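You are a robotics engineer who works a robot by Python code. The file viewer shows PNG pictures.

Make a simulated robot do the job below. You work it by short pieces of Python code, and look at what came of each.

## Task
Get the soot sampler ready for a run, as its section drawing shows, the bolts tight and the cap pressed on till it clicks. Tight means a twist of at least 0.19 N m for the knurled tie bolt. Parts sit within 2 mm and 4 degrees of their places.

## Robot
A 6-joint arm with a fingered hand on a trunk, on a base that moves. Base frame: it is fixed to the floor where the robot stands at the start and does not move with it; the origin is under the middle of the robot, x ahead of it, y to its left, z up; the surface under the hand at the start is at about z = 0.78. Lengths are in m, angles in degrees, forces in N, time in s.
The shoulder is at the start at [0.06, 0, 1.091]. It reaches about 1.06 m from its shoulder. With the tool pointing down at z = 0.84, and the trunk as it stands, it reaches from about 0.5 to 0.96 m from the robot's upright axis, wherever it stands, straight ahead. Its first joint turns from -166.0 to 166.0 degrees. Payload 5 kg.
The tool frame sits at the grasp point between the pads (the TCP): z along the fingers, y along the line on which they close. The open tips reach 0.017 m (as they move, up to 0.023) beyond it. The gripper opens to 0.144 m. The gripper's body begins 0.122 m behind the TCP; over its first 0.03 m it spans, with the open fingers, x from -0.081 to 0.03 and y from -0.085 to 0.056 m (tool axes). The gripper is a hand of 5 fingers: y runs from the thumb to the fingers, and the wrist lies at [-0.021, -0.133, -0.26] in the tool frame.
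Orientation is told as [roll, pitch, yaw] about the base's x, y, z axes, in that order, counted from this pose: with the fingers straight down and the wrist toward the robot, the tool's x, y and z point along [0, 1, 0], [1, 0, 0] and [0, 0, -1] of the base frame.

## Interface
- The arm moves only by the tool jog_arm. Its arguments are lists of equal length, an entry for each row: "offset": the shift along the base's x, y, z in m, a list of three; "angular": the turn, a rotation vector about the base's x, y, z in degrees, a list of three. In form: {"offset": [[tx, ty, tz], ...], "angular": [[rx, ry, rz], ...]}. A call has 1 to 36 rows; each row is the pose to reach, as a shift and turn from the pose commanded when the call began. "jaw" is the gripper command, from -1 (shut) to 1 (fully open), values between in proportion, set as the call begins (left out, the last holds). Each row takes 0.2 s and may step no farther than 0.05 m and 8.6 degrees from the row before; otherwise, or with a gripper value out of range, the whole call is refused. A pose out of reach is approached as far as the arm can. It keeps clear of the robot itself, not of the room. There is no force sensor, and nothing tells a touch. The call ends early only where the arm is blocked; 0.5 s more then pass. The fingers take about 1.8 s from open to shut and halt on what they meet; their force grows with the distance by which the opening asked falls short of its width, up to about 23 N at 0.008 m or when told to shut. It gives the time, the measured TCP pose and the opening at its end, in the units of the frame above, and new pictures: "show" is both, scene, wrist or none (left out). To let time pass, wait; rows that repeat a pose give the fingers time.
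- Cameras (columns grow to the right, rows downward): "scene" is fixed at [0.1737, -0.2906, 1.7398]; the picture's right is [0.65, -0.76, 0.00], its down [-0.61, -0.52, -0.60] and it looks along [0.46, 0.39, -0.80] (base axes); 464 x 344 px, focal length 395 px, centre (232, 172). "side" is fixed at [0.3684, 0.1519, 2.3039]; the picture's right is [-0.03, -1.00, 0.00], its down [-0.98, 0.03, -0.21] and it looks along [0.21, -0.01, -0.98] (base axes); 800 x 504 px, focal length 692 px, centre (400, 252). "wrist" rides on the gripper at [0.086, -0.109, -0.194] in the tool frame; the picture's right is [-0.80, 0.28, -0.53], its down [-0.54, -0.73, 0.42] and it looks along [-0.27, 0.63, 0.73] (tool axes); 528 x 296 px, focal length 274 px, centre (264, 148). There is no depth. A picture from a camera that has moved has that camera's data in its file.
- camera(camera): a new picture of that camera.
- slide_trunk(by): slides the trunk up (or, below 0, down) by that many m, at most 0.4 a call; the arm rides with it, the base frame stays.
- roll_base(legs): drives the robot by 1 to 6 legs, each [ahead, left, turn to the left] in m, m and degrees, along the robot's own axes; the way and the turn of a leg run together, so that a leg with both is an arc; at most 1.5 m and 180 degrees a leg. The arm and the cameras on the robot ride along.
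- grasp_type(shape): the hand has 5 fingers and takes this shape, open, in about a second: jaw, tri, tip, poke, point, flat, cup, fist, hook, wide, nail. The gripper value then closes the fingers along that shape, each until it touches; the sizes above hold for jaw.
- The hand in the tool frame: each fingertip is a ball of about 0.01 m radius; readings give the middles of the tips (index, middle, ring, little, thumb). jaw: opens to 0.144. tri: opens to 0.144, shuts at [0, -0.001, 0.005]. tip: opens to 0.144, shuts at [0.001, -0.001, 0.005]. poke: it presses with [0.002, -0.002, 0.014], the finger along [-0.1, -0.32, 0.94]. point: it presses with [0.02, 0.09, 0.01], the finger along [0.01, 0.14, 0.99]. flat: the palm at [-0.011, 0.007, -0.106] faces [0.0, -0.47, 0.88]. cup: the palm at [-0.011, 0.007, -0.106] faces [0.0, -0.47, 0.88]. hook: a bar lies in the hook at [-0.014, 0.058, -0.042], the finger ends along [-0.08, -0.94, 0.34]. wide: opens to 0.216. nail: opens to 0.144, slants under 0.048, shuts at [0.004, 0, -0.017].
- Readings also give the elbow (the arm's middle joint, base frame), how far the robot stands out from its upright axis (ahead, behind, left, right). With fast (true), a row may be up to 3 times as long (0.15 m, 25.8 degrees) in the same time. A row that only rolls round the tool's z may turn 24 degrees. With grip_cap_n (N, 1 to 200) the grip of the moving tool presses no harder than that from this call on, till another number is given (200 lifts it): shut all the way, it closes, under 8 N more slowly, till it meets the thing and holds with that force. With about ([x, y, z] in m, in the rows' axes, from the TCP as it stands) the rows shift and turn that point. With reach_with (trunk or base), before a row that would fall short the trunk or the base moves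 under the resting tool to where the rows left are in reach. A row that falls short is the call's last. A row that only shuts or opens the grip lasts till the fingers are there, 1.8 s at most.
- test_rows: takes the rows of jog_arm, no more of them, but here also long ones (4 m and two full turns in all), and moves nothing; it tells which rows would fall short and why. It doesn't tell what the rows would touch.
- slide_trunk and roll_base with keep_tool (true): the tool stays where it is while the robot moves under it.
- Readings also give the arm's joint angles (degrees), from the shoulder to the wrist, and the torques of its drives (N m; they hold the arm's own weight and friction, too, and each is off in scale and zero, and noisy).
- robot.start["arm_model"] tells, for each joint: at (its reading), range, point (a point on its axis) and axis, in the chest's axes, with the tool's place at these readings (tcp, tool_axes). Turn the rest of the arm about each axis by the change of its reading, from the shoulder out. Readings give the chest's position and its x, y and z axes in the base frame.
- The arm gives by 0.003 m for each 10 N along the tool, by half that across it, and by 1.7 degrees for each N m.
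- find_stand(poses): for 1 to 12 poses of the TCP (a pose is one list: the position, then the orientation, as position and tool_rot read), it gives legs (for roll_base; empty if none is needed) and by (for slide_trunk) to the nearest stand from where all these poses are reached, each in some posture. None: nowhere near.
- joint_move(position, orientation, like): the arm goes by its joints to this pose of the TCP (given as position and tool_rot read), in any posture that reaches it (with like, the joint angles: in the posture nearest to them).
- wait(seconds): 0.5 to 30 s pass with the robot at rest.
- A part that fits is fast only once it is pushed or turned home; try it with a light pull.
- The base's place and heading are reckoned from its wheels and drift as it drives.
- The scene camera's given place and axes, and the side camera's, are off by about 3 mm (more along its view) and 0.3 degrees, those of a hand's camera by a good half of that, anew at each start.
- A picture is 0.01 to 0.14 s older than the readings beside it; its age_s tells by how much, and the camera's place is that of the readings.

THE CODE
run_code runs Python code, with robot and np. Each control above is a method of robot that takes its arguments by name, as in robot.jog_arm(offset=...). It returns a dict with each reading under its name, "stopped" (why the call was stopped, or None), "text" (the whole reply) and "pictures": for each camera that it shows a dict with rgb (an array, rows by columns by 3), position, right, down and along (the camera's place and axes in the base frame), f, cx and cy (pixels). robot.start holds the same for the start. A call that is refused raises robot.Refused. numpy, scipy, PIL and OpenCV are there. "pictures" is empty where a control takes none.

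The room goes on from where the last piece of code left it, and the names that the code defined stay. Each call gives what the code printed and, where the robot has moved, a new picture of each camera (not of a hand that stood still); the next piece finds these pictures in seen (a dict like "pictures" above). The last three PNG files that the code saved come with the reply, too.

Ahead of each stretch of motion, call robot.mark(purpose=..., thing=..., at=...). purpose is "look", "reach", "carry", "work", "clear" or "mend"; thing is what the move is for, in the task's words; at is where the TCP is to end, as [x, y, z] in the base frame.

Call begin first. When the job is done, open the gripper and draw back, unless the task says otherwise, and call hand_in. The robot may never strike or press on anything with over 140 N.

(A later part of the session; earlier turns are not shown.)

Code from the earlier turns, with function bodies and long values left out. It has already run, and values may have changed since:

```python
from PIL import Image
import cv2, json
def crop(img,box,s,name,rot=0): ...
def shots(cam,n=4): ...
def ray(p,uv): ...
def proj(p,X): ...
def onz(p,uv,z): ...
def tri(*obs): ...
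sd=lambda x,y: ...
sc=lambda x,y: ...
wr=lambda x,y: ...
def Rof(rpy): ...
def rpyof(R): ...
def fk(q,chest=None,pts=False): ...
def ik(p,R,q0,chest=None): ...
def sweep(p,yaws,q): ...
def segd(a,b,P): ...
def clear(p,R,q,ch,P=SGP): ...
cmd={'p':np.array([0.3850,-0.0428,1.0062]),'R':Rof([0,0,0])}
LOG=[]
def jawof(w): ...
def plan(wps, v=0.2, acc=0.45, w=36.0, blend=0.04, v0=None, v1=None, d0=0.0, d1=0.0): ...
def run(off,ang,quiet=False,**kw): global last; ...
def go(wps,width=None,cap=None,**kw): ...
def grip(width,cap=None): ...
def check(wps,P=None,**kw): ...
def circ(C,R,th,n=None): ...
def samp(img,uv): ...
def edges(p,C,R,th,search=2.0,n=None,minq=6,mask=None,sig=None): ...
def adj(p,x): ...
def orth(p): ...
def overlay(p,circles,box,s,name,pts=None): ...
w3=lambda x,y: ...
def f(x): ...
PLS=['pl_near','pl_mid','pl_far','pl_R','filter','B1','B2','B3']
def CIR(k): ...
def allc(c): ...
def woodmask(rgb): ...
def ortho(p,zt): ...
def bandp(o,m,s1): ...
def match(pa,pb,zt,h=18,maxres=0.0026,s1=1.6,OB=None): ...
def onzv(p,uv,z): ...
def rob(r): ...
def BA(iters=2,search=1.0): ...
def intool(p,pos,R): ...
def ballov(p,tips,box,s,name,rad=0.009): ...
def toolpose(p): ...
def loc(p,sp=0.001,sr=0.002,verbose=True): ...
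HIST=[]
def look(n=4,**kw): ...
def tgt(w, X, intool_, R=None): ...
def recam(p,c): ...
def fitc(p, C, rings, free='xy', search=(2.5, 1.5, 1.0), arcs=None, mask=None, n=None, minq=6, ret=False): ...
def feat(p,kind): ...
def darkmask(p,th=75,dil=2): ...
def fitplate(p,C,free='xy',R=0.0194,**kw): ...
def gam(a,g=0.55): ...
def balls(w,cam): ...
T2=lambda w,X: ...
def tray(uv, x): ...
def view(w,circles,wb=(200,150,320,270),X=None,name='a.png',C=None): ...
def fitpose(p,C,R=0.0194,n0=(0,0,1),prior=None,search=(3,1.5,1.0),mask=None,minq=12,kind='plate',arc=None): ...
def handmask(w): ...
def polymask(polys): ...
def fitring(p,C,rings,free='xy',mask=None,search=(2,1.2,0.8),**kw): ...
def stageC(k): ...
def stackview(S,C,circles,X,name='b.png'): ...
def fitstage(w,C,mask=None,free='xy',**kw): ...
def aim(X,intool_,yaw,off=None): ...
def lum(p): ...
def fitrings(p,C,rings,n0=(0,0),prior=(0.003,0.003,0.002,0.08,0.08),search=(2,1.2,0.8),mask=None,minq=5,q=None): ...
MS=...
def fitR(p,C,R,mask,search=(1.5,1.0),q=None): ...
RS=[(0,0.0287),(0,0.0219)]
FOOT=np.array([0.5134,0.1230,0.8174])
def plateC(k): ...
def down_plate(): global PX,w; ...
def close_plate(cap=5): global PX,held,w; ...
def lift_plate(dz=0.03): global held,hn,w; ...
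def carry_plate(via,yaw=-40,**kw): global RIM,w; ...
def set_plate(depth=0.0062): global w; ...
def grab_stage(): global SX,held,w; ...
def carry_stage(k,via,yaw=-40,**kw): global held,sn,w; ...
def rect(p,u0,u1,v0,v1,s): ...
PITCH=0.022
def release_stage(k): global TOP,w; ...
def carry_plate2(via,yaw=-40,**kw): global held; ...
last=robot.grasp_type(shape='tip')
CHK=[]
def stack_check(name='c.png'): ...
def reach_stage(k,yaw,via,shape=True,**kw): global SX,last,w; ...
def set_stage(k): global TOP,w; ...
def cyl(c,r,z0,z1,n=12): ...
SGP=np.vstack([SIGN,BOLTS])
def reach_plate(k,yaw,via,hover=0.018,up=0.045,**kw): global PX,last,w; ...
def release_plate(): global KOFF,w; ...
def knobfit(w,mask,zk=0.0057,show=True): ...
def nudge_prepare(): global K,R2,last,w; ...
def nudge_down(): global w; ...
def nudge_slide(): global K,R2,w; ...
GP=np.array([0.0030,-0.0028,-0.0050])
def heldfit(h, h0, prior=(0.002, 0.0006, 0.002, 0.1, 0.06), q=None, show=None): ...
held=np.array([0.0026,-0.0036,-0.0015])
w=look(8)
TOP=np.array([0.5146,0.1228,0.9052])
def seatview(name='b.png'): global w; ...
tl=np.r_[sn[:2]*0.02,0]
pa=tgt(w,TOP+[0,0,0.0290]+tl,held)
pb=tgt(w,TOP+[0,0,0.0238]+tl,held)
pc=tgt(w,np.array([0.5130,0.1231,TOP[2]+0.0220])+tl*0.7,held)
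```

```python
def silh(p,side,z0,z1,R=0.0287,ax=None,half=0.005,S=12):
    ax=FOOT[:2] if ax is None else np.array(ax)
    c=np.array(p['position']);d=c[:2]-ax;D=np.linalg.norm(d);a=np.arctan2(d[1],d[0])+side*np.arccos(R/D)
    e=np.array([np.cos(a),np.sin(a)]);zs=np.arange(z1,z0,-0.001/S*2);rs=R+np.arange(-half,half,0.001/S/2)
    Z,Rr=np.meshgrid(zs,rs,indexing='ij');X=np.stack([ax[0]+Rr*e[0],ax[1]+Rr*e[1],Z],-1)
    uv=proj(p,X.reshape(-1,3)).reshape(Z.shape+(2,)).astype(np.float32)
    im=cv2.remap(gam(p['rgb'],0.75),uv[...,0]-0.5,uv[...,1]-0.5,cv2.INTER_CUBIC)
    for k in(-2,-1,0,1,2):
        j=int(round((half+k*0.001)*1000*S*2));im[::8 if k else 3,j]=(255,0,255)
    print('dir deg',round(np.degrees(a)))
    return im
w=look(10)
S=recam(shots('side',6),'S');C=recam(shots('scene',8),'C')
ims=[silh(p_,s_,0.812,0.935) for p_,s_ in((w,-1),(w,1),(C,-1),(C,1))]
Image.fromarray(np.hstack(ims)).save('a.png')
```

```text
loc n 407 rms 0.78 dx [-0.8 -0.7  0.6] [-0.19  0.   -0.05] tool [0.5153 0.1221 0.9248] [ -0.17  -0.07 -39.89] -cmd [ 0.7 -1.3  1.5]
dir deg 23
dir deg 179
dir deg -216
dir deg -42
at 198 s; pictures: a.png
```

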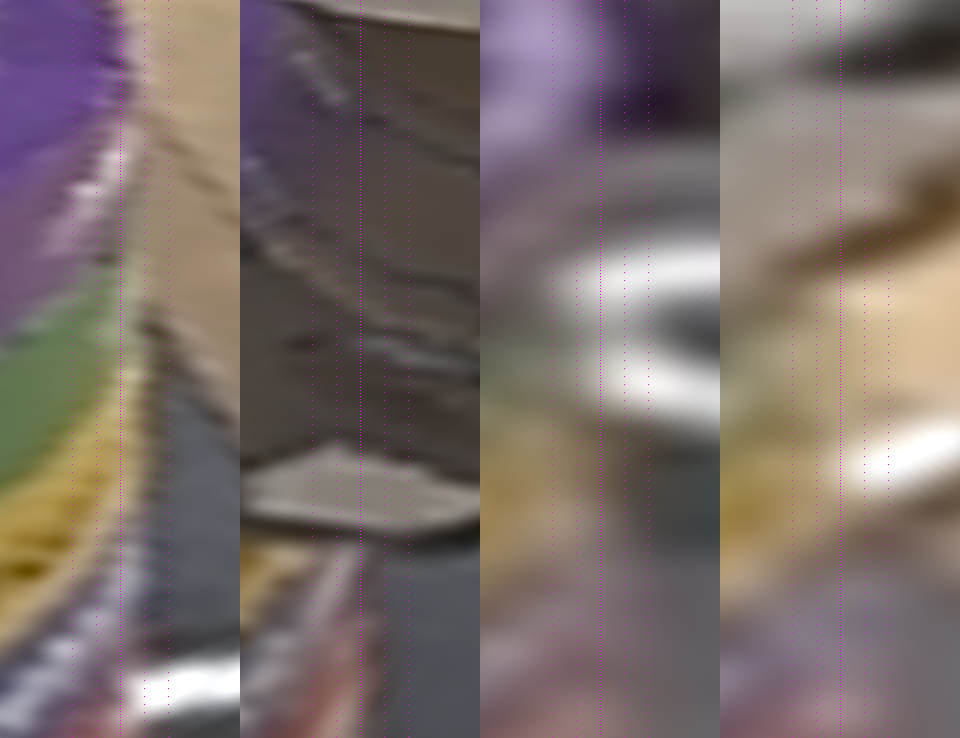

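```python
go([(cmd['p']+[-0.0007,-0.0003,-0.0002],None)],v=0.003)
X=seatview()
Image.fromarray(np.hstack([ims[0],silh(w,-1,0.812,0.935)])).save('c.png')
TOP[:2]=X[:2]
release_stage('purple')
```

```text
t 198.6 n 2 cmd [0.5138 0.1231 0.9231] [  0.   0. -40.] err mm [ 0.6 -0.9 -0.3] rot [0.0, 0.1, -39.7] w 0.0533 q [-1.4, -1.4, 0.0, 136.3, -66.2, 32.2, 81.6] chz 1.0903
loc n 407 rms 0.79 dx [-0.7 -0.7  0.6] [-0.19  0.01 -0.04] tool [0.5153 0.1221 0.9248] [ -0.18  -0.08 -39.88] -cmd [ 1.5 -1.1  1.7]
set(fixed z) [0.2912 0.3147] [-0.5583 -0.2033] {'n': 140, 'med': 0.2, 'bias': [-0.14, 0.08], 'sd': [0.1, 0.1, 0.0, 0.4, 0.2]} [-0.0001 -0.002  -0.0024]
set(free z) [ 0.3519 -0.0392] 21.435233296437485 [-0.9497  0.0449] {'n': 141, 'med': 0.19, 'bias': [-0.04, 0.06], 'sd': [0.1, 0.3, 0.4, 0.4, 0.3]} [-0.0003 -0.0017 -0.0018]
dir deg 23
t 200.1 n 1 cmd [0.5138 0.1231 0.9231] [  0.   0. -40.] err mm [ 0.7 -0.3 -0.3] rot [0.0, 0.1, -39.7] w 0.0665 q [-1.4, -1.5, 0.0, 136.3, -66.2, 32.2, 81.6] chz 1.0904
tips [0.0006, 0.0429, 0.005] [0.0001, -0.0448, 0.003]
t 201.1 n 3 cmd [0.5138 0.1231 0.9611] [  0.   0. -40.] err mm [-0.   0.1  1. ] rot [0.0, -0.1, -39.9] w 0.0666 q [-1.4, -6.0, 0.0, 134.5, -58.5, 36.7, 70.2] chz 1.0903
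loc n 425 rms 0.77 dx [ 0.4 -0.2 -1.1] [-0.15 -0.01 -0.19] tool [0.5138 0.1218 0.9634] [ -0.12  -0.15 -39.94] -cmd [-0.  -1.3  2.2]
free z [-0.0234  0.3843 22.5355] [0.192  0.3174] {'n': 170, 'med': 0.21, 'bias': [-0.07, 0.08], 'sd': [0.1, 0.3, 0.5, 0.4, 0.4]}
fixed z [0.5137 0.1234 0.9272] {'n': 166, 'med': 0.23, 'bias': [-0.18, 0.02], 'sd': [0.1, 0.1, 0.0, 0.0, 0.0]}
at 201 s; pictures: scene, wrist, side, b.png, c.png, a.png
```

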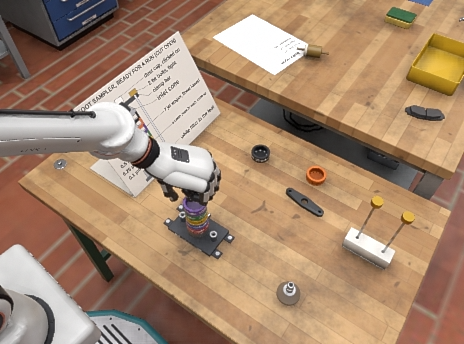

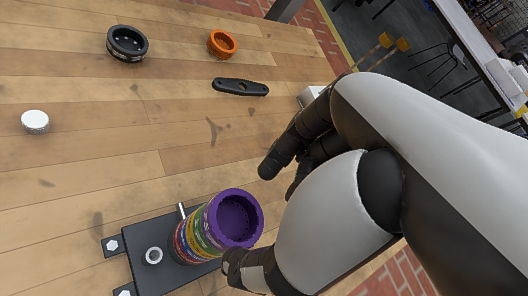

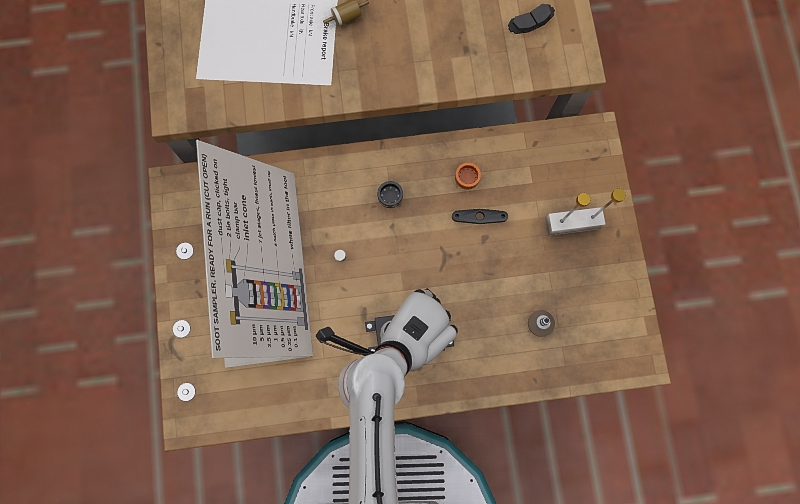

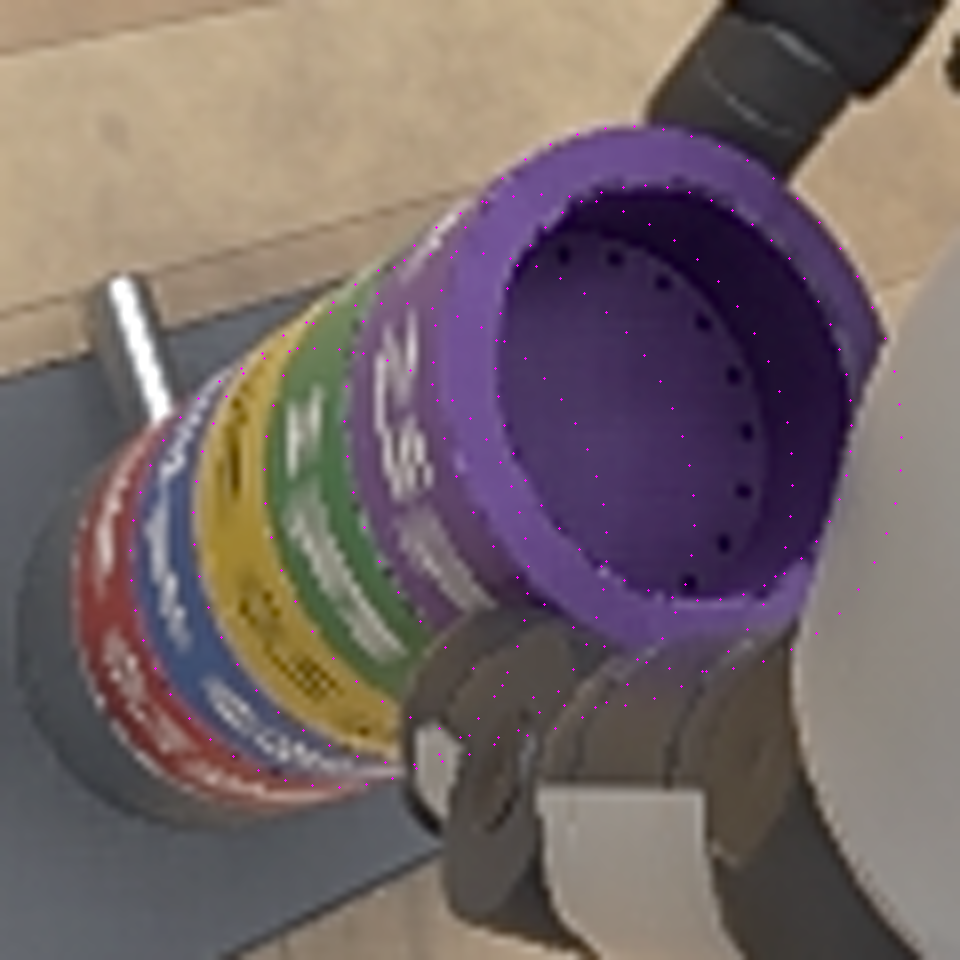

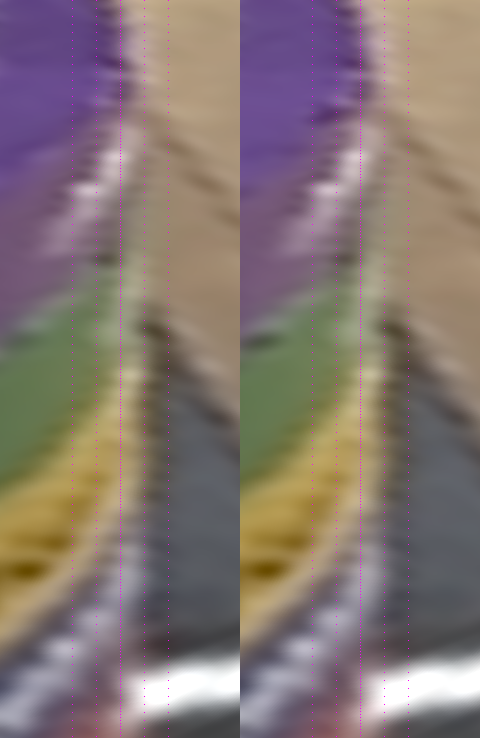

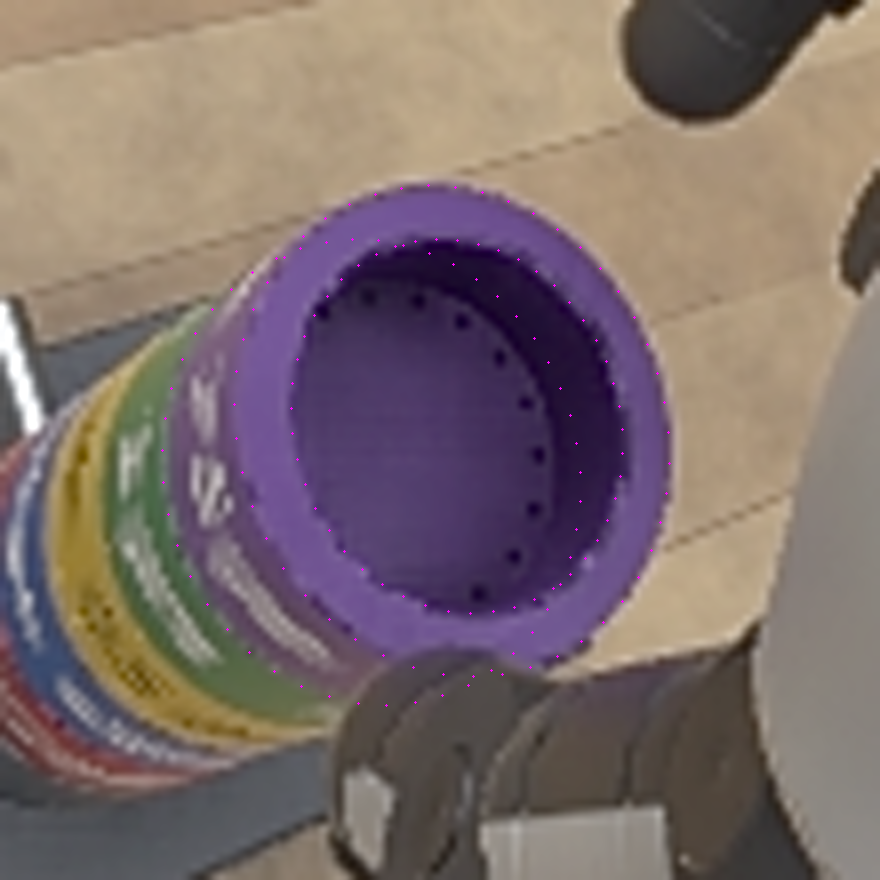

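```python
print(PLS,[ (k,plateC(k)) for k in PLS], len(SGP))
def tryplate(k,yaw,via,hover=0.018,up=0.045,**kw):
    X=plateC(k);p=aim(X,[GP[0],GP[1],hover],yaw)
    wp=via+[(p+[0,0,up],yaw),(p,yaw),(p-[0,0,0.023],yaw)];print(k,yaw);check(wp,**kw)
tryplate('B1',10,[([0.49,0.30,1.11],-22),([0.405,0.61,1.125],10)],v=0.25,blend=0.1)
tryplate('B2',0,[([0.52,0.32,1.11],-22),([0.535,0.64,1.125],0)],v=0.25,blend=0.1)
tryplate('B2',-10,[([0.52,0.32,1.11],-25),([0.535,0.64,1.125],-10)],v=0.25,blend=0.1)
for y in(-10,-20,-30,-40):
    tryplate('B3',y,[([0.59,0.34,1.11],-28),([0.705,0.655,1.125],y)],v=0.25,blend=0.1)
```

```text
['pl_near', 'pl_mid', 'pl_far', 'pl_R', 'filter', 'B1', 'B2', 'B3'] [('pl_near', array([0.5045, 0.2675, 0.7846])), ('pl_mid', array([0.6832, 0.1891, 0.7846])), ('pl_far', array([0.9229, 0.1165, 0.7846])), ('pl_R', array([ 0.676 , -0.2079,  0.7846])), ('filter', array([0.874 , 0.2829, 0.7846])), ('B1', array([0.4024, 0.6066, 0.7846])), ('B2', array([0.5388, 0.6223, 0.7846])), ('B3', array([0.7133, 0.6217, 0.7846]))] 2005
B1 10
rows 20 qmin [-59. -17.   0. 109. -93.  31.  48.] qmax [ -2.  30.   0. 134. -51.  65. 119.] maxstep [ 6.  6.  0.  4.  9.  6. 13.] clear [0.078 0.204 0.046]
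every row is in reach
fingertips at the last pose, as now bent (base frame): [[0.448, 0.613, 0.773], [0.402, 0.592, 0.845], [0.402, 0.568, 0.857], [0.403, 0.552, 0.866], [0.361, 0.598, 0.774]]
B2 0
rows 21 qmin [-51. -12.   0.  88. -76.  34.  47.] qmax [ -2.  41.   0. 134. -51.  67.  98.] maxstep [5. 5. 0. 6. 5. 6. 8.] clear [0.061 0.194 0.039]
every row is in reach
fingertips at the last pose, as now bent (base frame): [[0.584, 0.621, 0.773], [0.535, 0.608, 0.845], [0.531, 0.585, 0.857], [0.529, 0.569, 0.866], [0.496, 0.621, 0.774]]
B2 -10
rows 21 qmin [-52. -11.   0.  84. -72.  38.  53.] qmax [ -2.  43.   0. 134. -53.  75.  99.] maxstep [5. 5. 0. 6. 3. 6. 7.] clear [0.071 0.198 0.028]
every row is in reach
fingertips at the last pose, as now bent (base frame): [[0.583, 0.613, 0.773], [0.533, 0.608, 0.845], [0.525, 0.586, 0.857], [0.52, 0.571, 0.866], [0.497, 0.628, 0.774]]
B3 -10
rows 21 qmin [-42.  -6.   0.  47. -58.  38.  36.] qmax [ -2.  60.   0. 134. -52.  81.  70.] maxstep [ 5.  9.  0. 12.  2.  7.  6.] clear [0.027 0.193 0.011]
every row is in reach
fingertips at the last pose, as now bent (base frame): [[0.758, 0.612, 0.773], [0.707, 0.608, 0.845], [0.699, 0.586, 0.857], [0.695, 0.57, 0.866], [0.671, 0.627, 0.774]]
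B3 -20
rows 21 qmin [-43.  -6.   0.  38. -61.  38.  39.] qmax [ -2.  63.   0. 134. -54.  92.  73.] maxstep [ 5. 10.  0. 14.  2.  8.  7.] clear [0.034 0.194 0.004]
every row is in reach
fingertips at the last pose, as now bent (base frame): [[0.755, 0.604, 0.773], [0.705, 0.609, 0.845], [0.693, 0.589, 0.857], [0.686, 0.574, 0.866], [0.673, 0.635, 0.774]]
B3 -30
rows 21 qmin [-44.  -6.   0.  14. -70.  38.  36.] qmax [ -2.  67.   0. 134. -54. 108.  75.] maxstep [ 5. 15.  0. 23.  6. 14. 13.] clear [0.035 0.194 0.001]
every row is in reach
fingertips at the last pose, as now bent (base frame): [[0.751, 0.597, 0.773], [0.702, 0.611, 0.845], [0.688, 0.593, 0.857], [0.678, 0.58, 0.866], [0.675, 0.641, 0.774]]
B3 -40
IK err [0.6963 0.6263 1.101 ] 0.010839933973383706
IK err [0.706  0.6434 1.0563] 0.014822649139890908
IK err [0.7084 0.6397 1.0066] 0.005247003964605895
rows 21 qmin [-44.  -6.   0.  12. -77.  38.  36.] qmax [ -2.  73.   0. 134. -54. 119.  75.] maxstep [ 5. 16.  0. 26.  7. 12. 11.] clear [0.028 0.194 0.001]
would fall short: row 13, 14, 15 (row 13: the arm is stretched; short by 0.02 m and 1.0 degrees; another posture of the arm reaches the last pose; with reach_with the robot looks for a place from which the rows are in reach)
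fingertips at the last pose, as now bent (base frame): [[0.746, 0.591, 0.77
at 201 s; pictures: scene, wrist, side
```

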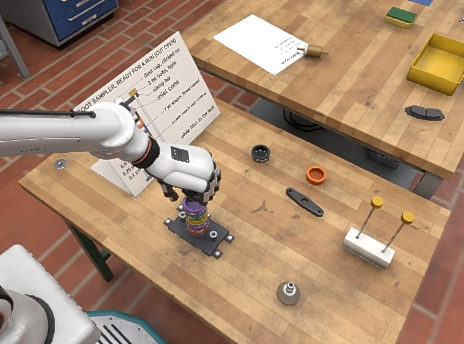

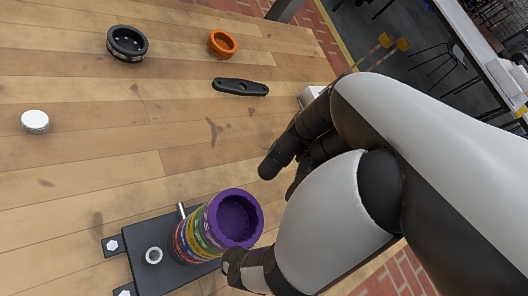

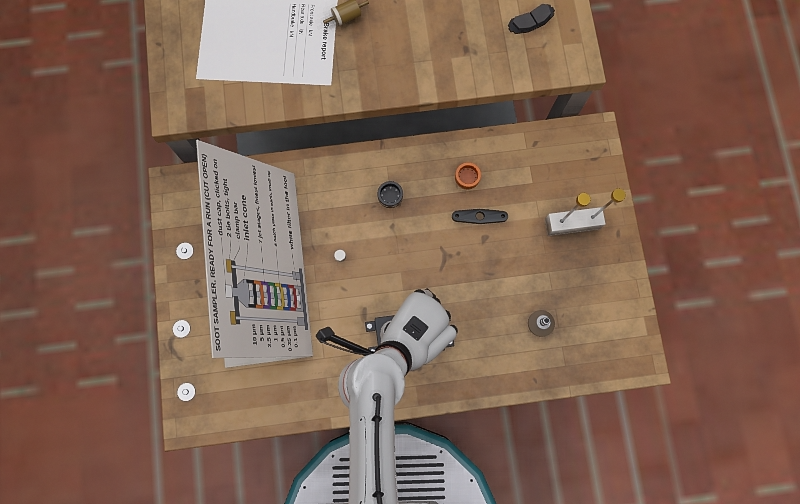

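```python
reach_plate('B1',10,[([0.485,0.30,1.105],-22),([0.398,0.61,1.12],10)],v=0.25,blend=0.1,acc=0.4)
```

```text
rows 20 qmin [-60. -17.   0. 111. -88.  32.  49.] qmax [ -2.  26.   0. 134. -51.  65. 113.] maxstep [ 6.  5.  0.  3.  8.  6. 12.] clear [0.08  0.202 0.043]
every row is in reach
fingertips at the last pose, as now bent (base frame): [[0.448, 0.613, 0.796], [0.402, 0.592, 0.868], [0.402, 0.568, 0.88], [0.403, 0.552, 0.889], [0.361, 0.598, 0.797]]
t 206.5 n 20 cmd [0.4052 0.6055 0.8008] [ 0.  0. 10.] err mm [ 1.2  1.2 -0.2] rot [-0.1, 0.1, 9.9] w 0.0167 q [-58.9, 26.3, 0.0, 121.8, -87.1, 31.8, 112.2] chz 1.091
loc n 38 rms 0.58 dx [0.8 0.2 0.3] [ 0.01 -0.03 -0.06] tool [0.4068 0.6052 0.8032] [-0.14  0.05  9.83] -cmd [ 1.6 -0.2  2.4]
[0.4023 0.6062 0.7846] (51, 0.08) [ 0.0018 -0.0043  0.0186] [[ 0.0045  0.0189 -0.0157]
 [ 0.0022 -0.0198 -0.0186]]
at 207 s; pictures: scene, wrist, side, a.png
```

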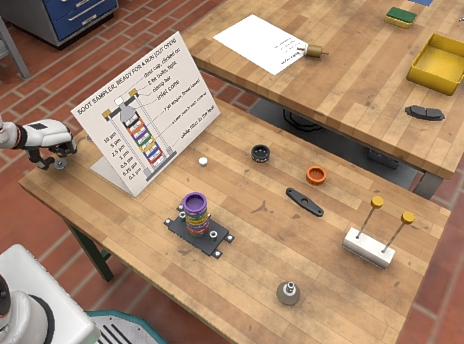

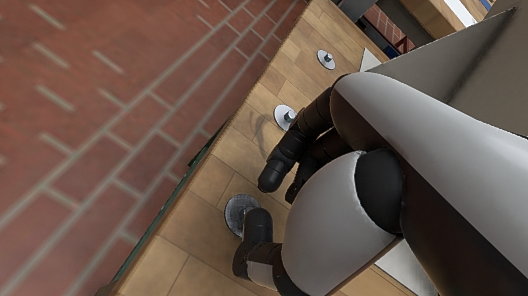

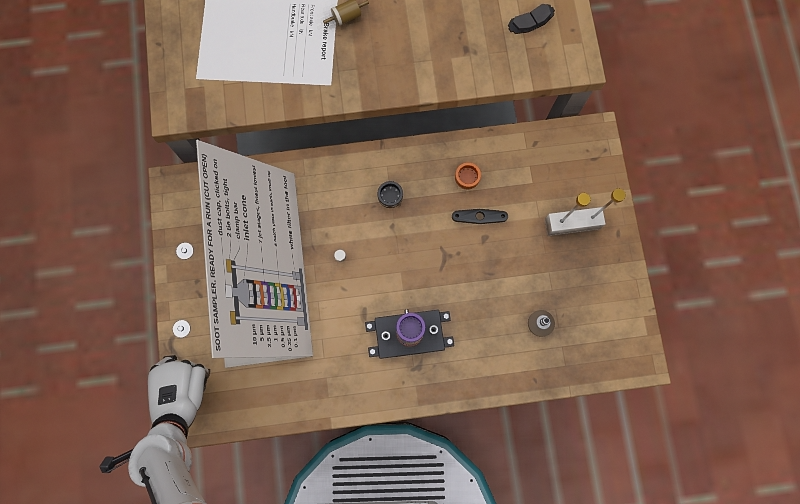

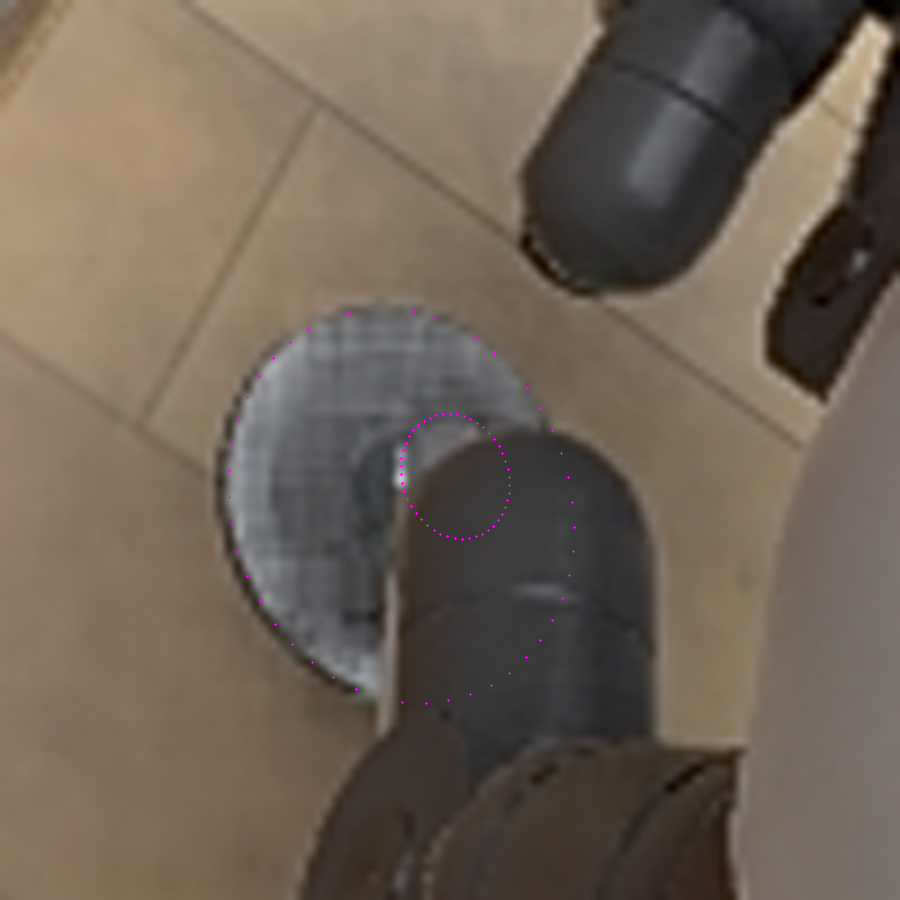

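```python
ok=down_plate();print(ok)
d=T2(w,PX)-GP
if np.linalg.norm(d[:2])<0.0018 and abs(d[2])<0.002: close_plate(3)
```

```text
t 208.6 n 8 cmd [0.4039 0.604  0.7772] [ 0.  0. 10.] err mm [0.9 0.8 1.6] rot [-0.1, 0.0, 9.9] w 0.0168 q [-59.0, 29.4, 0.0, 121.8, -93.0, 31.4, 119.1] chz 1.091
[0.0038, 0.0184, -0.0164] [0.0022, -0.0198, -0.0186] [0.04, -23.71, -1.74, -10.58, -0.63, 0.87, -0.12] [0.07, -24.28, -1.58, -11.59, -0.75, 0.86, -0.14]
loc n 34 rms 0.89 dx [ 0.7 -0.1  1.2] [-0.14 -0.15 -0.17] tool [0.4059 0.6035 0.7803] [-0.22 -0.04  9.82] -cmd [ 2.  -0.5  3.1]
[0.4022 0.6062 0.7846] (23, 0.06) [ 0.0032 -0.0032 -0.0044]
False
t 209.5 n 1 cmd [0.4039 0.604  0.7772] [ 0.  0. 10.] err mm [-0.3  0.6  0.4] rot [-0.1, 0.1, 9.9] w 0.0078 q [-59.0, 29.4, 0.0, 121.8, -93.0, 31.4, 119.1] chz 1.0909
tips [0.0053, 0.0133, -0.0155] [0.0032, -0.0174, -0.0185]
loc n 33 rms 0.74 dx [ 0.9 -0.4  0.6] [-0.11 -0.1  -0.08] tool [0.4053 0.6035 0.7799] [-0.23  0.04  9.8 ] -cmd [ 1.4 -0.5  2.7]
[0.4011 0.6059 0.7846] (20, 0.1) [ 0.0031 -0.0037 -0.0047] [0.32, -24.25, -1.78, -11.21, -0.7, 0.99, -0.14]
at 209 s; pictures: scene, wrist, side, b.png, a.png
```

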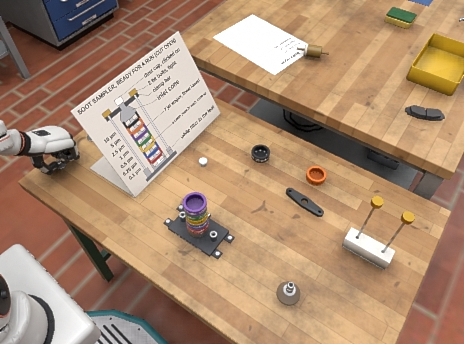

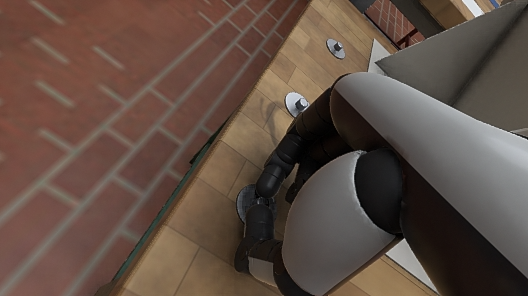

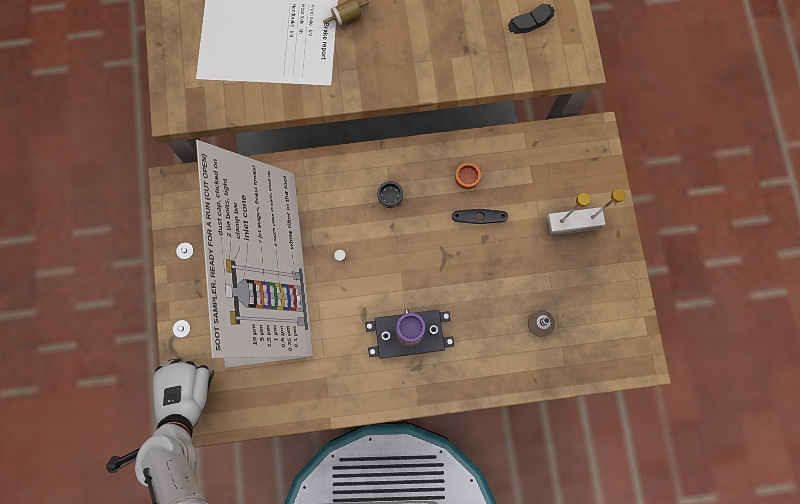

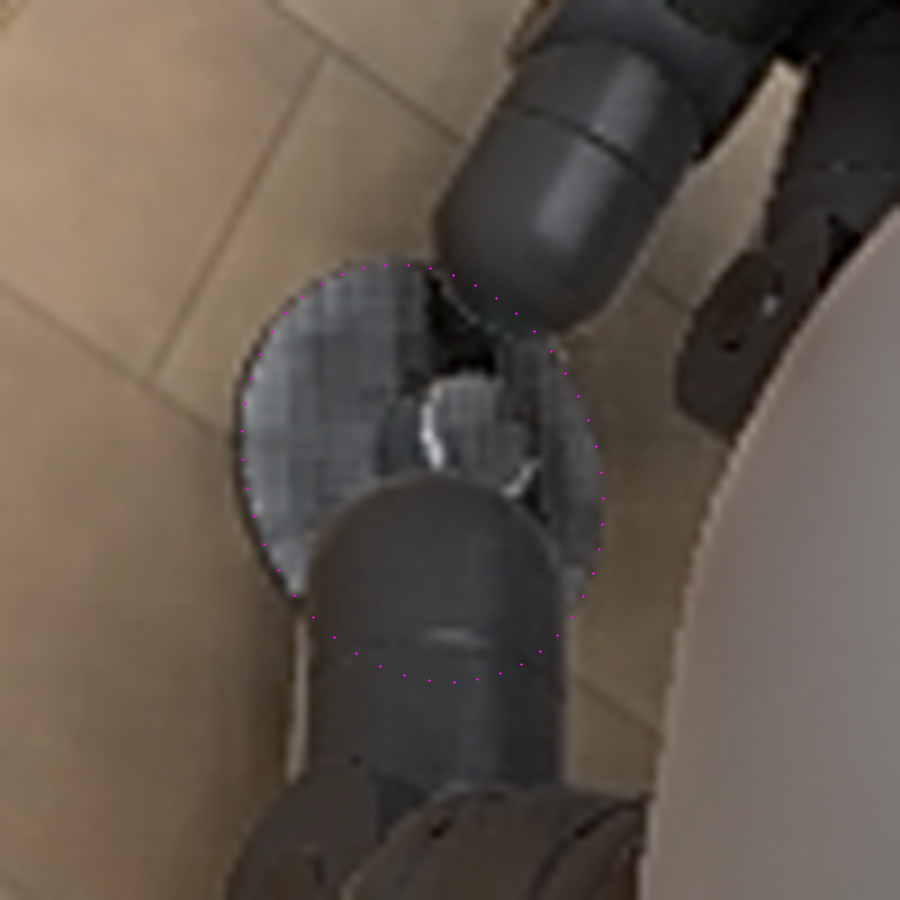

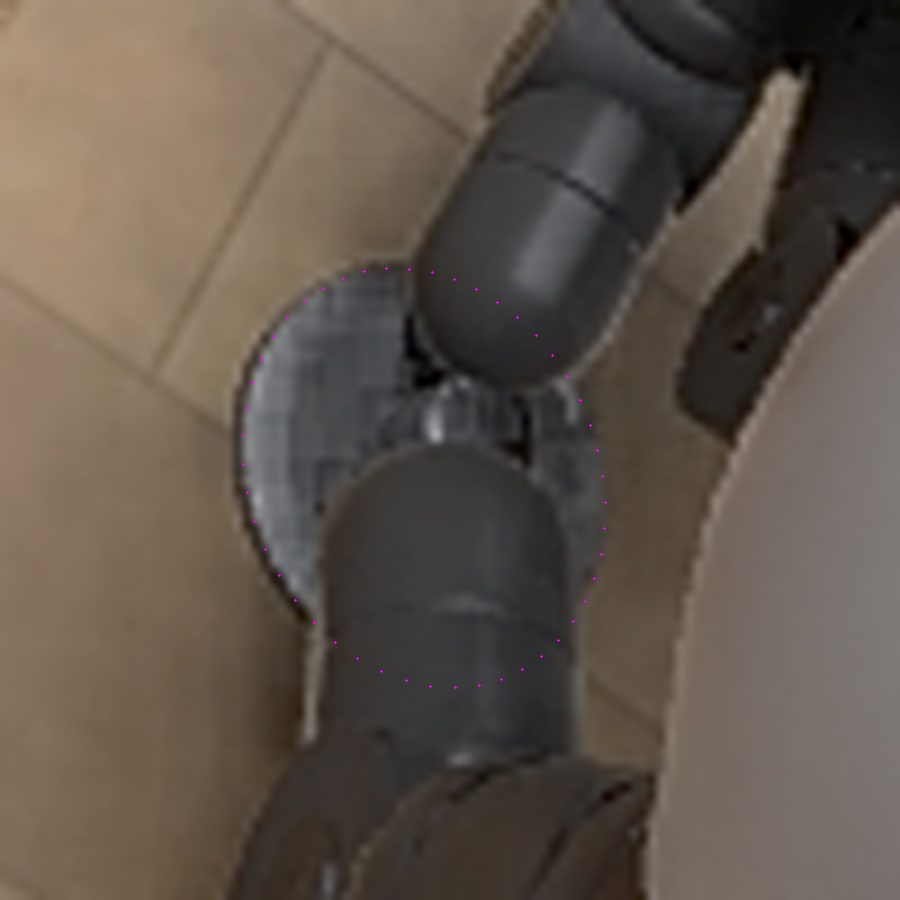

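```python
r=robot.camera(camera='wrist');print(r.get('grip_width'),r.get('fingertips'))
for c_,R_,r_ in LOG:
    if r_['grip_width']<0.0095 and abs(r_['fingertips'][0][2]+0.016)<0.004: print(r_['clock'],c_,r_['grip_width'],r_['fingertips'][0],r_['fingertips'][4])
robot.mark(purpose='carry',thing='catch plate',at=[0.514,0.121,round(TOP[2]-0.008,3)])
h0=held.copy()
go([(cmd['p']+[0,0,0.03],None)],v=0.06,v0=0.02,d0=0.004)
print(last['fingertips'][0],last['fingertips'][4])
w=look(8)
x,sd_,im=heldfit(w,[h0[0]+0.0003,-0.0036,-0.0025]);print(x[:3],np.degrees(x[3:]),sd_);Image.fromarray(cv2.resize(im,None,fx=1.6,fy=1.6)).save('a.png')
```

```text
None None
32.1 [0.8371 0.2433 0.7775] 0.0082 [0.0054, 0.0129, -0.016] [0.0039, -0.0182, -0.0177]
33.6 [0.8371 0.2433 0.8075] 0.0046 [0.0052, 0.0128, -0.0163] [0.0032, -0.0153, -0.0178]
37.9 [0.5139 0.1184 0.8262] 0.0038 [0.0051, 0.0122, -0.0151] [0.0032, -0.0153, -0.0178]
39.5 [0.5151 0.1191 0.8066] 0.0043 [0.005, 0.0119, -0.0157] [0.0032, -0.0153, -0.0178]
62.5 [0.5057 0.2638 0.7785] 0.0074 [0.0044, 0.0132, -0.0156] [0.0041, -0.0154, -0.0194]
63.8 [0.5057 0.2638 0.8085] 0.0054 [0.0043, 0.0117, -0.0159] [0.0027, -0.0153, -0.0178]
66.1 [0.5154 0.1194 0.8475] 0.0045 [0.0043, 0.0117, -0.0159] [0.0022, -0.0141, -0.0182]
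67.6 [0.5148 0.1196 0.8306] 0.0046 [0.0043, 0.0117, -0.0159] [0.0022, -0.0141, -0.0182]
89.0 [0.6837 0.1853 0.7788] 0.0078 [0.0052, 0.0127, -0.0156] [0.0032, -0.0156, -0.0193]
91.7 [0.5142 0.1206 0.8704] 0.0034 [0.0036, 0.0119, -0.0148] [0.0029, -0.0138, -0.0179]
93.0 [0.5143 0.1206 0.8532] 0.0034 [0.0036, 0.0119, -0.0148] [0.0029, -0.0138, -0.0179]
134.4 [ 0.6742 -0.2114  0.7781] 0.0073 [0.005, 0.0117, -0.0156] [0.003, -0.0152, -0.0186]
139.0 [0.5148 0.1198 0.8924] 0.0035 [0.0041, 0.012, -0.0146] [0.0032, -0.0139, -0.0177]
140.2 [0.5149 0.12   0.8751] 0.0035 [0.0041, 0.012, -0.0146] [0.0032, -0.0139, -0.0177]
178.2 [0.9246 0.1147 0.7778] 0.0059 [0.0048, 0.0117, -0.016] [0.0027, -0.0163, -0.0176]
179.6 [0.9246 0.1147 0.8128] 0.0057 [0.0048, 0.0117, -0.016] [0.0019, -0.0145, -0.0181]
183.4 [0.5149 0.1204 0.914 ] 0.0057 [0.0048, 0.0117, -0.016] [0.0019, -0.0145, -0.0181]
184.7 [0.514  0.1206 0.8962] 0.0057 [0.0048, 0.0117, -0.016] [0.0019, -0.0145, -0.0181]
209.5 [0.4039 0.604  0.7772] 0.0078 [0.0053, 0.0133, -0.0155] [0.0032, -0.0174, -0.0185]
t 210.8 n 4 cmd [0.4039 0.604  0.8072] [ 0.  0. 10.] err mm [ 0.5  0.7 -1. ] rot [-0.1, 0.0, 9.9] w 0.0046 q [-59.0, 25.3, 0.0, 122.3, -86.2, 32.0, 111.0] chz 1.0909
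[0.0047, 0.0121, -0.016] [0.0028, -0.0141, -0.0184]
loc n 41 rms 0.72 dx [ 1.4 -0.1  0.5] [-0.08 -0.07 -0.07] tool [0.4059 0.6035 0.8092] [-0.21 -0.03  9.88] -cmd [ 2.  -0.5  2.1]
[ 0.0029 -0.0037 -0.0007] [-7.2668 -0.8287] [0.0003 0.0005 0.0008 0.0125 0.0133]
at 211 s; pictures: scene, wrist, side, a.png
```

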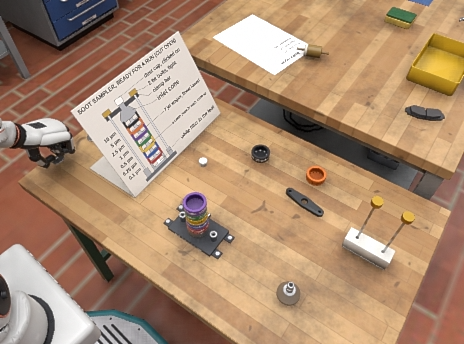

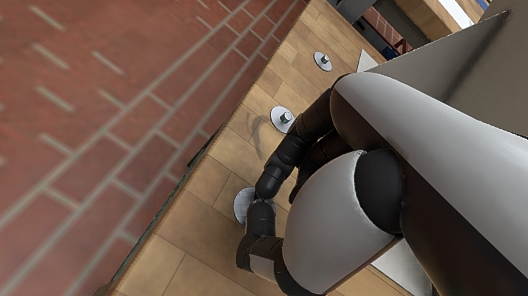

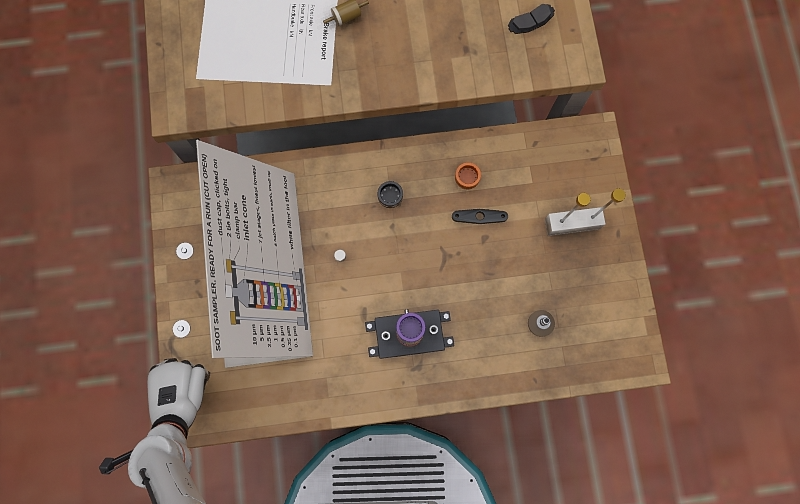

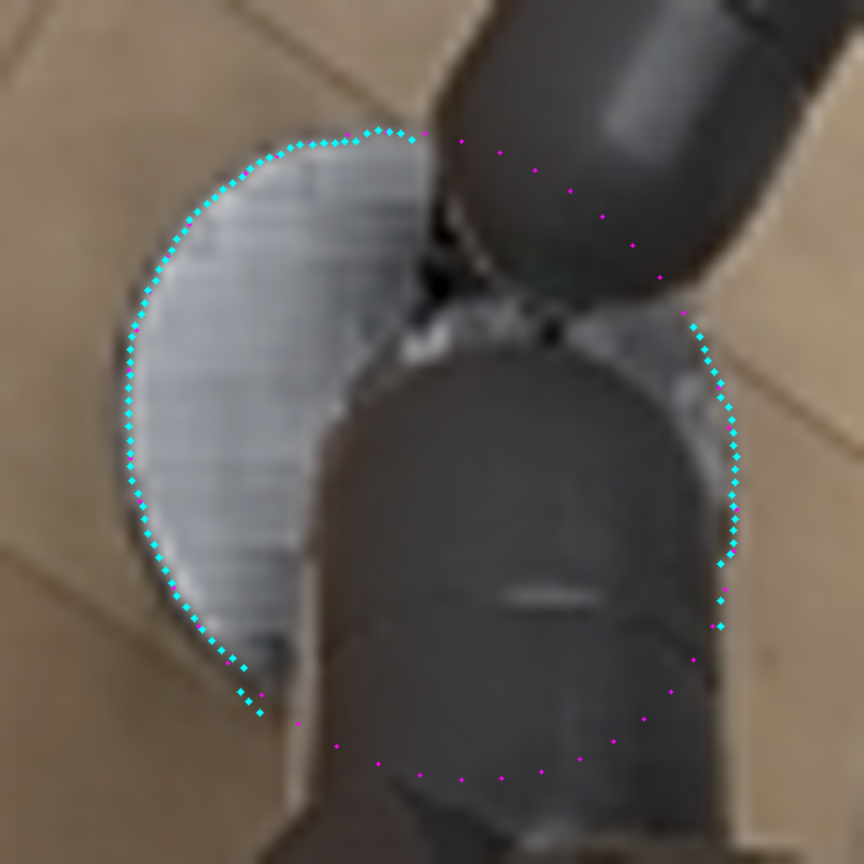

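```python
held=np.array([0.0041,-0.0037,-0.0007])
carry_plate([([0.398,0.61,1.12],10),([0.485,0.30,1.11],-22),([0.5143,0.1205,TOP[2]+0.05],-40)],v=0.22,acc=0.3,blend=0.09)
x,sd_,im=heldfit(w,[0.0029,-0.0037,-0.0007]);print(x[:3],np.degrees(x[3:]),sd_);Image.fromarray(cv2.resize(im,None,fx=1.6,fy=1.6)).save('b.png')
```

```text
rows 24 qmin [-60. -17.   0. 110. -86.  32.  48.] qmax [ -1.  25.   0. 136. -51.  65. 110.] maxstep [ 5.  5.  0.  3.  7.  6. 10.] clear [0.079 0.211 0.045]
every row is in reach
fingertips at the last pose, as now bent (base frame): [[0.527, 0.115, 0.953], [0.503, 0.113, 1.013], [0.485, 0.098, 1.023], [0.474, 0.087, 1.031], [0.506, 0.131, 0.955]]
t 215.8 n 24 cmd [0.5142 0.1193 0.9368] [  0.   0. -40.] err mm [-0.5 -0.9  0.2] rot [-0.1, 0.1, -40.1] w 0.0036 q [-0.8, -3.2, 0.0, 135.7, -63.0, 33.6, 76.8] chz 1.0904
[0.0047, 0.0105, -0.0162] [0.003, -0.0145, -0.0176]
loc n 405 rms 0.79 dx [ 0.3 -0.1  0.1] [-0.2   0.04 -0.14] tool [0.5141 0.1175 0.9385] [ -0.33  -0.03 -40.12] -cmd [-0.2 -1.9  1.7]
rim [0.5138 0.1236 0.9272] {'n': 69, 'med': 0.18, 'bias': [0.05, -0.06], 'sd': [0.1, 0.1, 0.0, 0.0, 0.0]}
plate [0.5139 0.123  0.9392] off [ 0.0481 -0.5924 11.9535]
[ 0.0036 -0.0037 -0.0002] [-7.5359 -0.7262] [0.0003 0.0005 0.0008 0.0117 0.0126]
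at 216 s; pictures: scene, wrist, side, a.png, b.png
```

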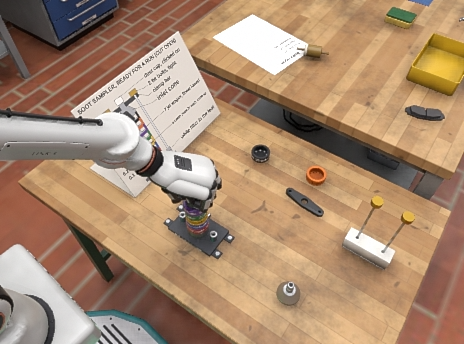

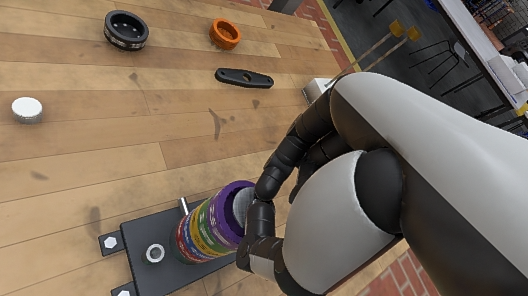

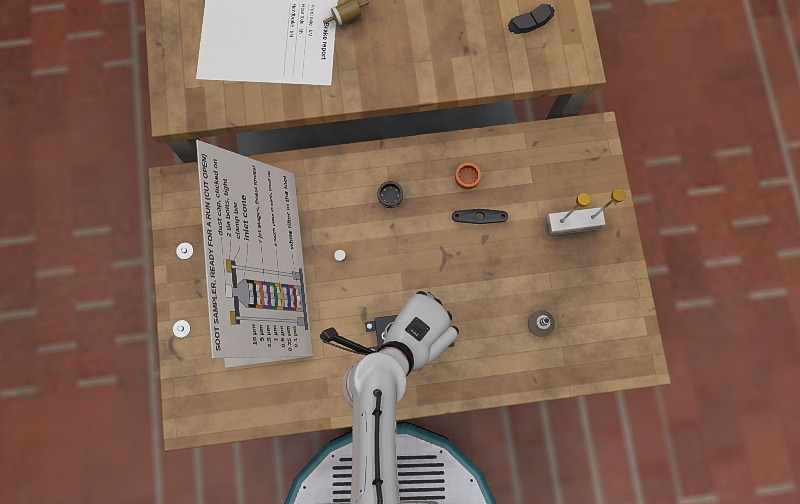

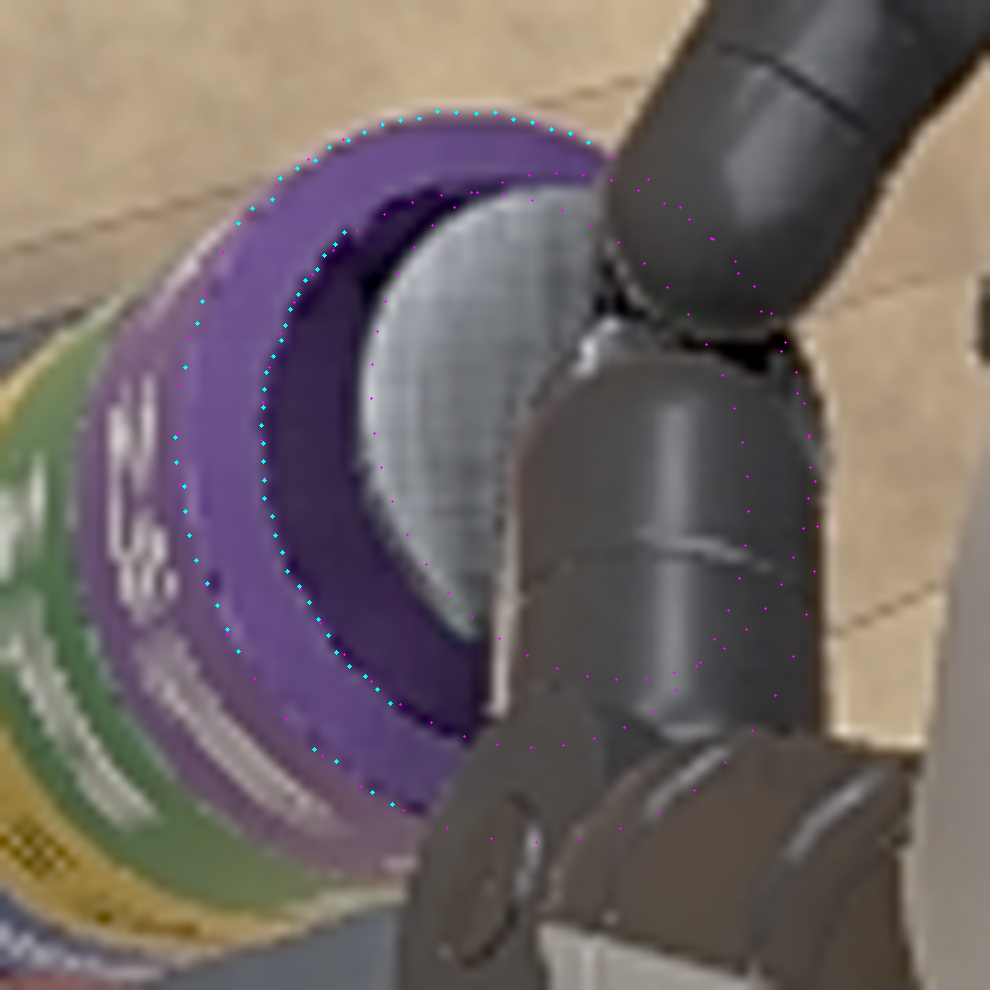

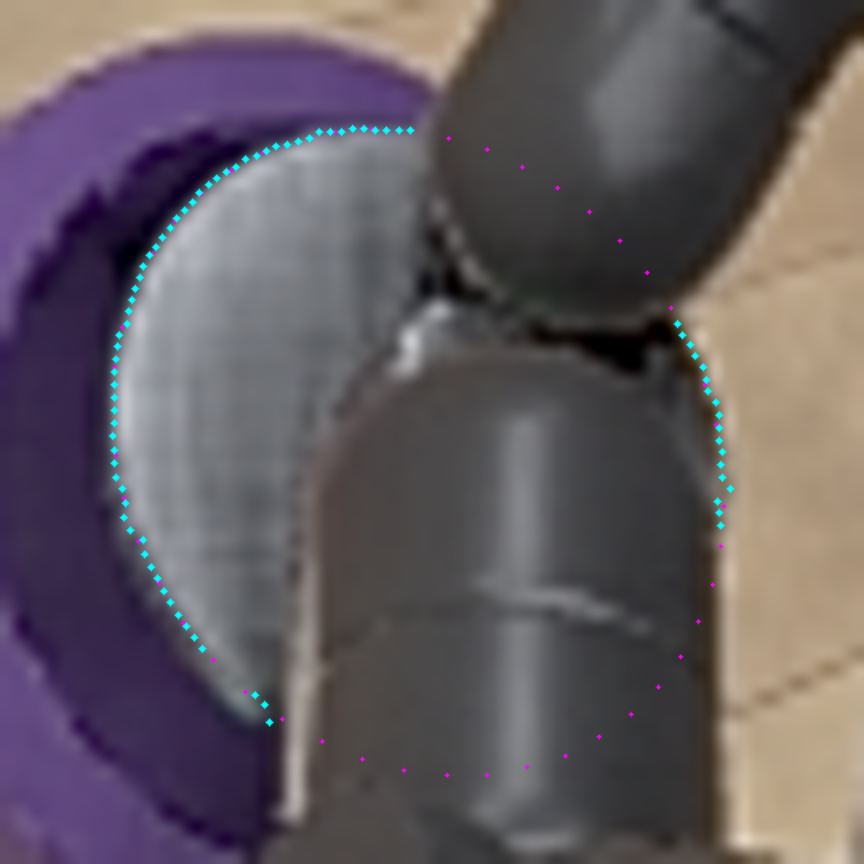

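```python
rows=[]
for i,h in enumerate(HIST):
    if np.linalg.norm(h['tp'][:2]-FOOT[:2])<0.012 and h['tips'][0][2]<-0.01 and h['tp'][2]>0.825:
        wd=h['tips'][0][1]-h['tips'][1][1]
        lvl=int(round((h['tp'][2]-0.8174-0.012)/0.022))
        s=''
        if wd<0.029:
            try:
                x,sd_,im=heldfit(h,[0.0035,-0.0037,-0.001]);Xw=h['tp']+h['tR']@x[:3]
                s=f'held {np.round(x[:3]*1e3,1)} tilt {np.round(np.degrees(x[3:]),1)} plate-axis in tool {np.round((h["tR"].T@(Xw-FOOT))[:2]*1e3,1)}'
            except Exception as e: s=str(e)
        print(i,h['tp'],round(wd,4),s)
```

```text
15 [0.5138 0.1169 0.829 ] 0.0275 held [ 2.8 -4.   0.8] tilt [-3.3 -4. ] plate-axis in tool [-1.7  0.3]
18 [0.5147 0.1174 0.8436] 0.0352 
30 [0.5153 0.1181 0.849 ] 0.0258 held [ 3.9 -4.  -2.2] tilt [-4.1 -2.4] plate-axis in tool [1.3 0.6]
31 [0.5151 0.1178 0.8323] 0.0258 held [ 3.8 -3.6 -1.9] tilt [-1.  -5.2] plate-axis in tool [0.9 1.1]
32 [0.5148 0.1185 0.8683] 0.0342 
41 [0.514  0.1189 0.8723] 0.0257 held [ 4.3 -4.1 -2.6] tilt [-2.4  2.1] plate-axis in tool [ 1.5 -0.9]
42 [0.5137 0.1188 0.8546] 0.0257 held [ 4.3 -3.7 -2.1] tilt [ 1.  -5.3] plate-axis in tool [ 1.1 -0.8]
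43 [0.5141 0.1191 0.8907] 0.0347 
59 [0.5145 0.1183 0.894 ] 0.0259 held [ 4.5 -3.8 -2. ] tilt [-9.1 -6.8] plate-axis in tool [1.2 0. ]
60 [0.515  0.1182 0.8768] 0.0259 held [ 4.  -4.  -1.7] tilt [ 0.  -5.2] plate-axis in tool [0.9 0.2]
61 [0.5152 0.1179 0.9148] 0.0349 
75 [0.5153 0.119  0.9162] 0.0262 held [ 2.6 -3.9 -2. ] tilt [0.3 2. ] plate-axis in tool [0.4 0.2]
76 [0.515  0.1191 0.8982] 0.0262 held [ 2.7 -3.4 -1.6] tilt [-0.6 -0.1] plate-axis in tool [0.4 0.4]
77 [0.5142 0.119  0.9357] 0.0342 
78 [0.5142 0.119  0.9357] 0.0342 
90 [0.5141 0.1175 0.9385] 0.025 held [ 3.6 -3.8 -0.4] tilt [-7.6 -0.8] plate-axis in tool [-0.8  0.3]
at 216 s; pictures: none, as the robot has not moved
```

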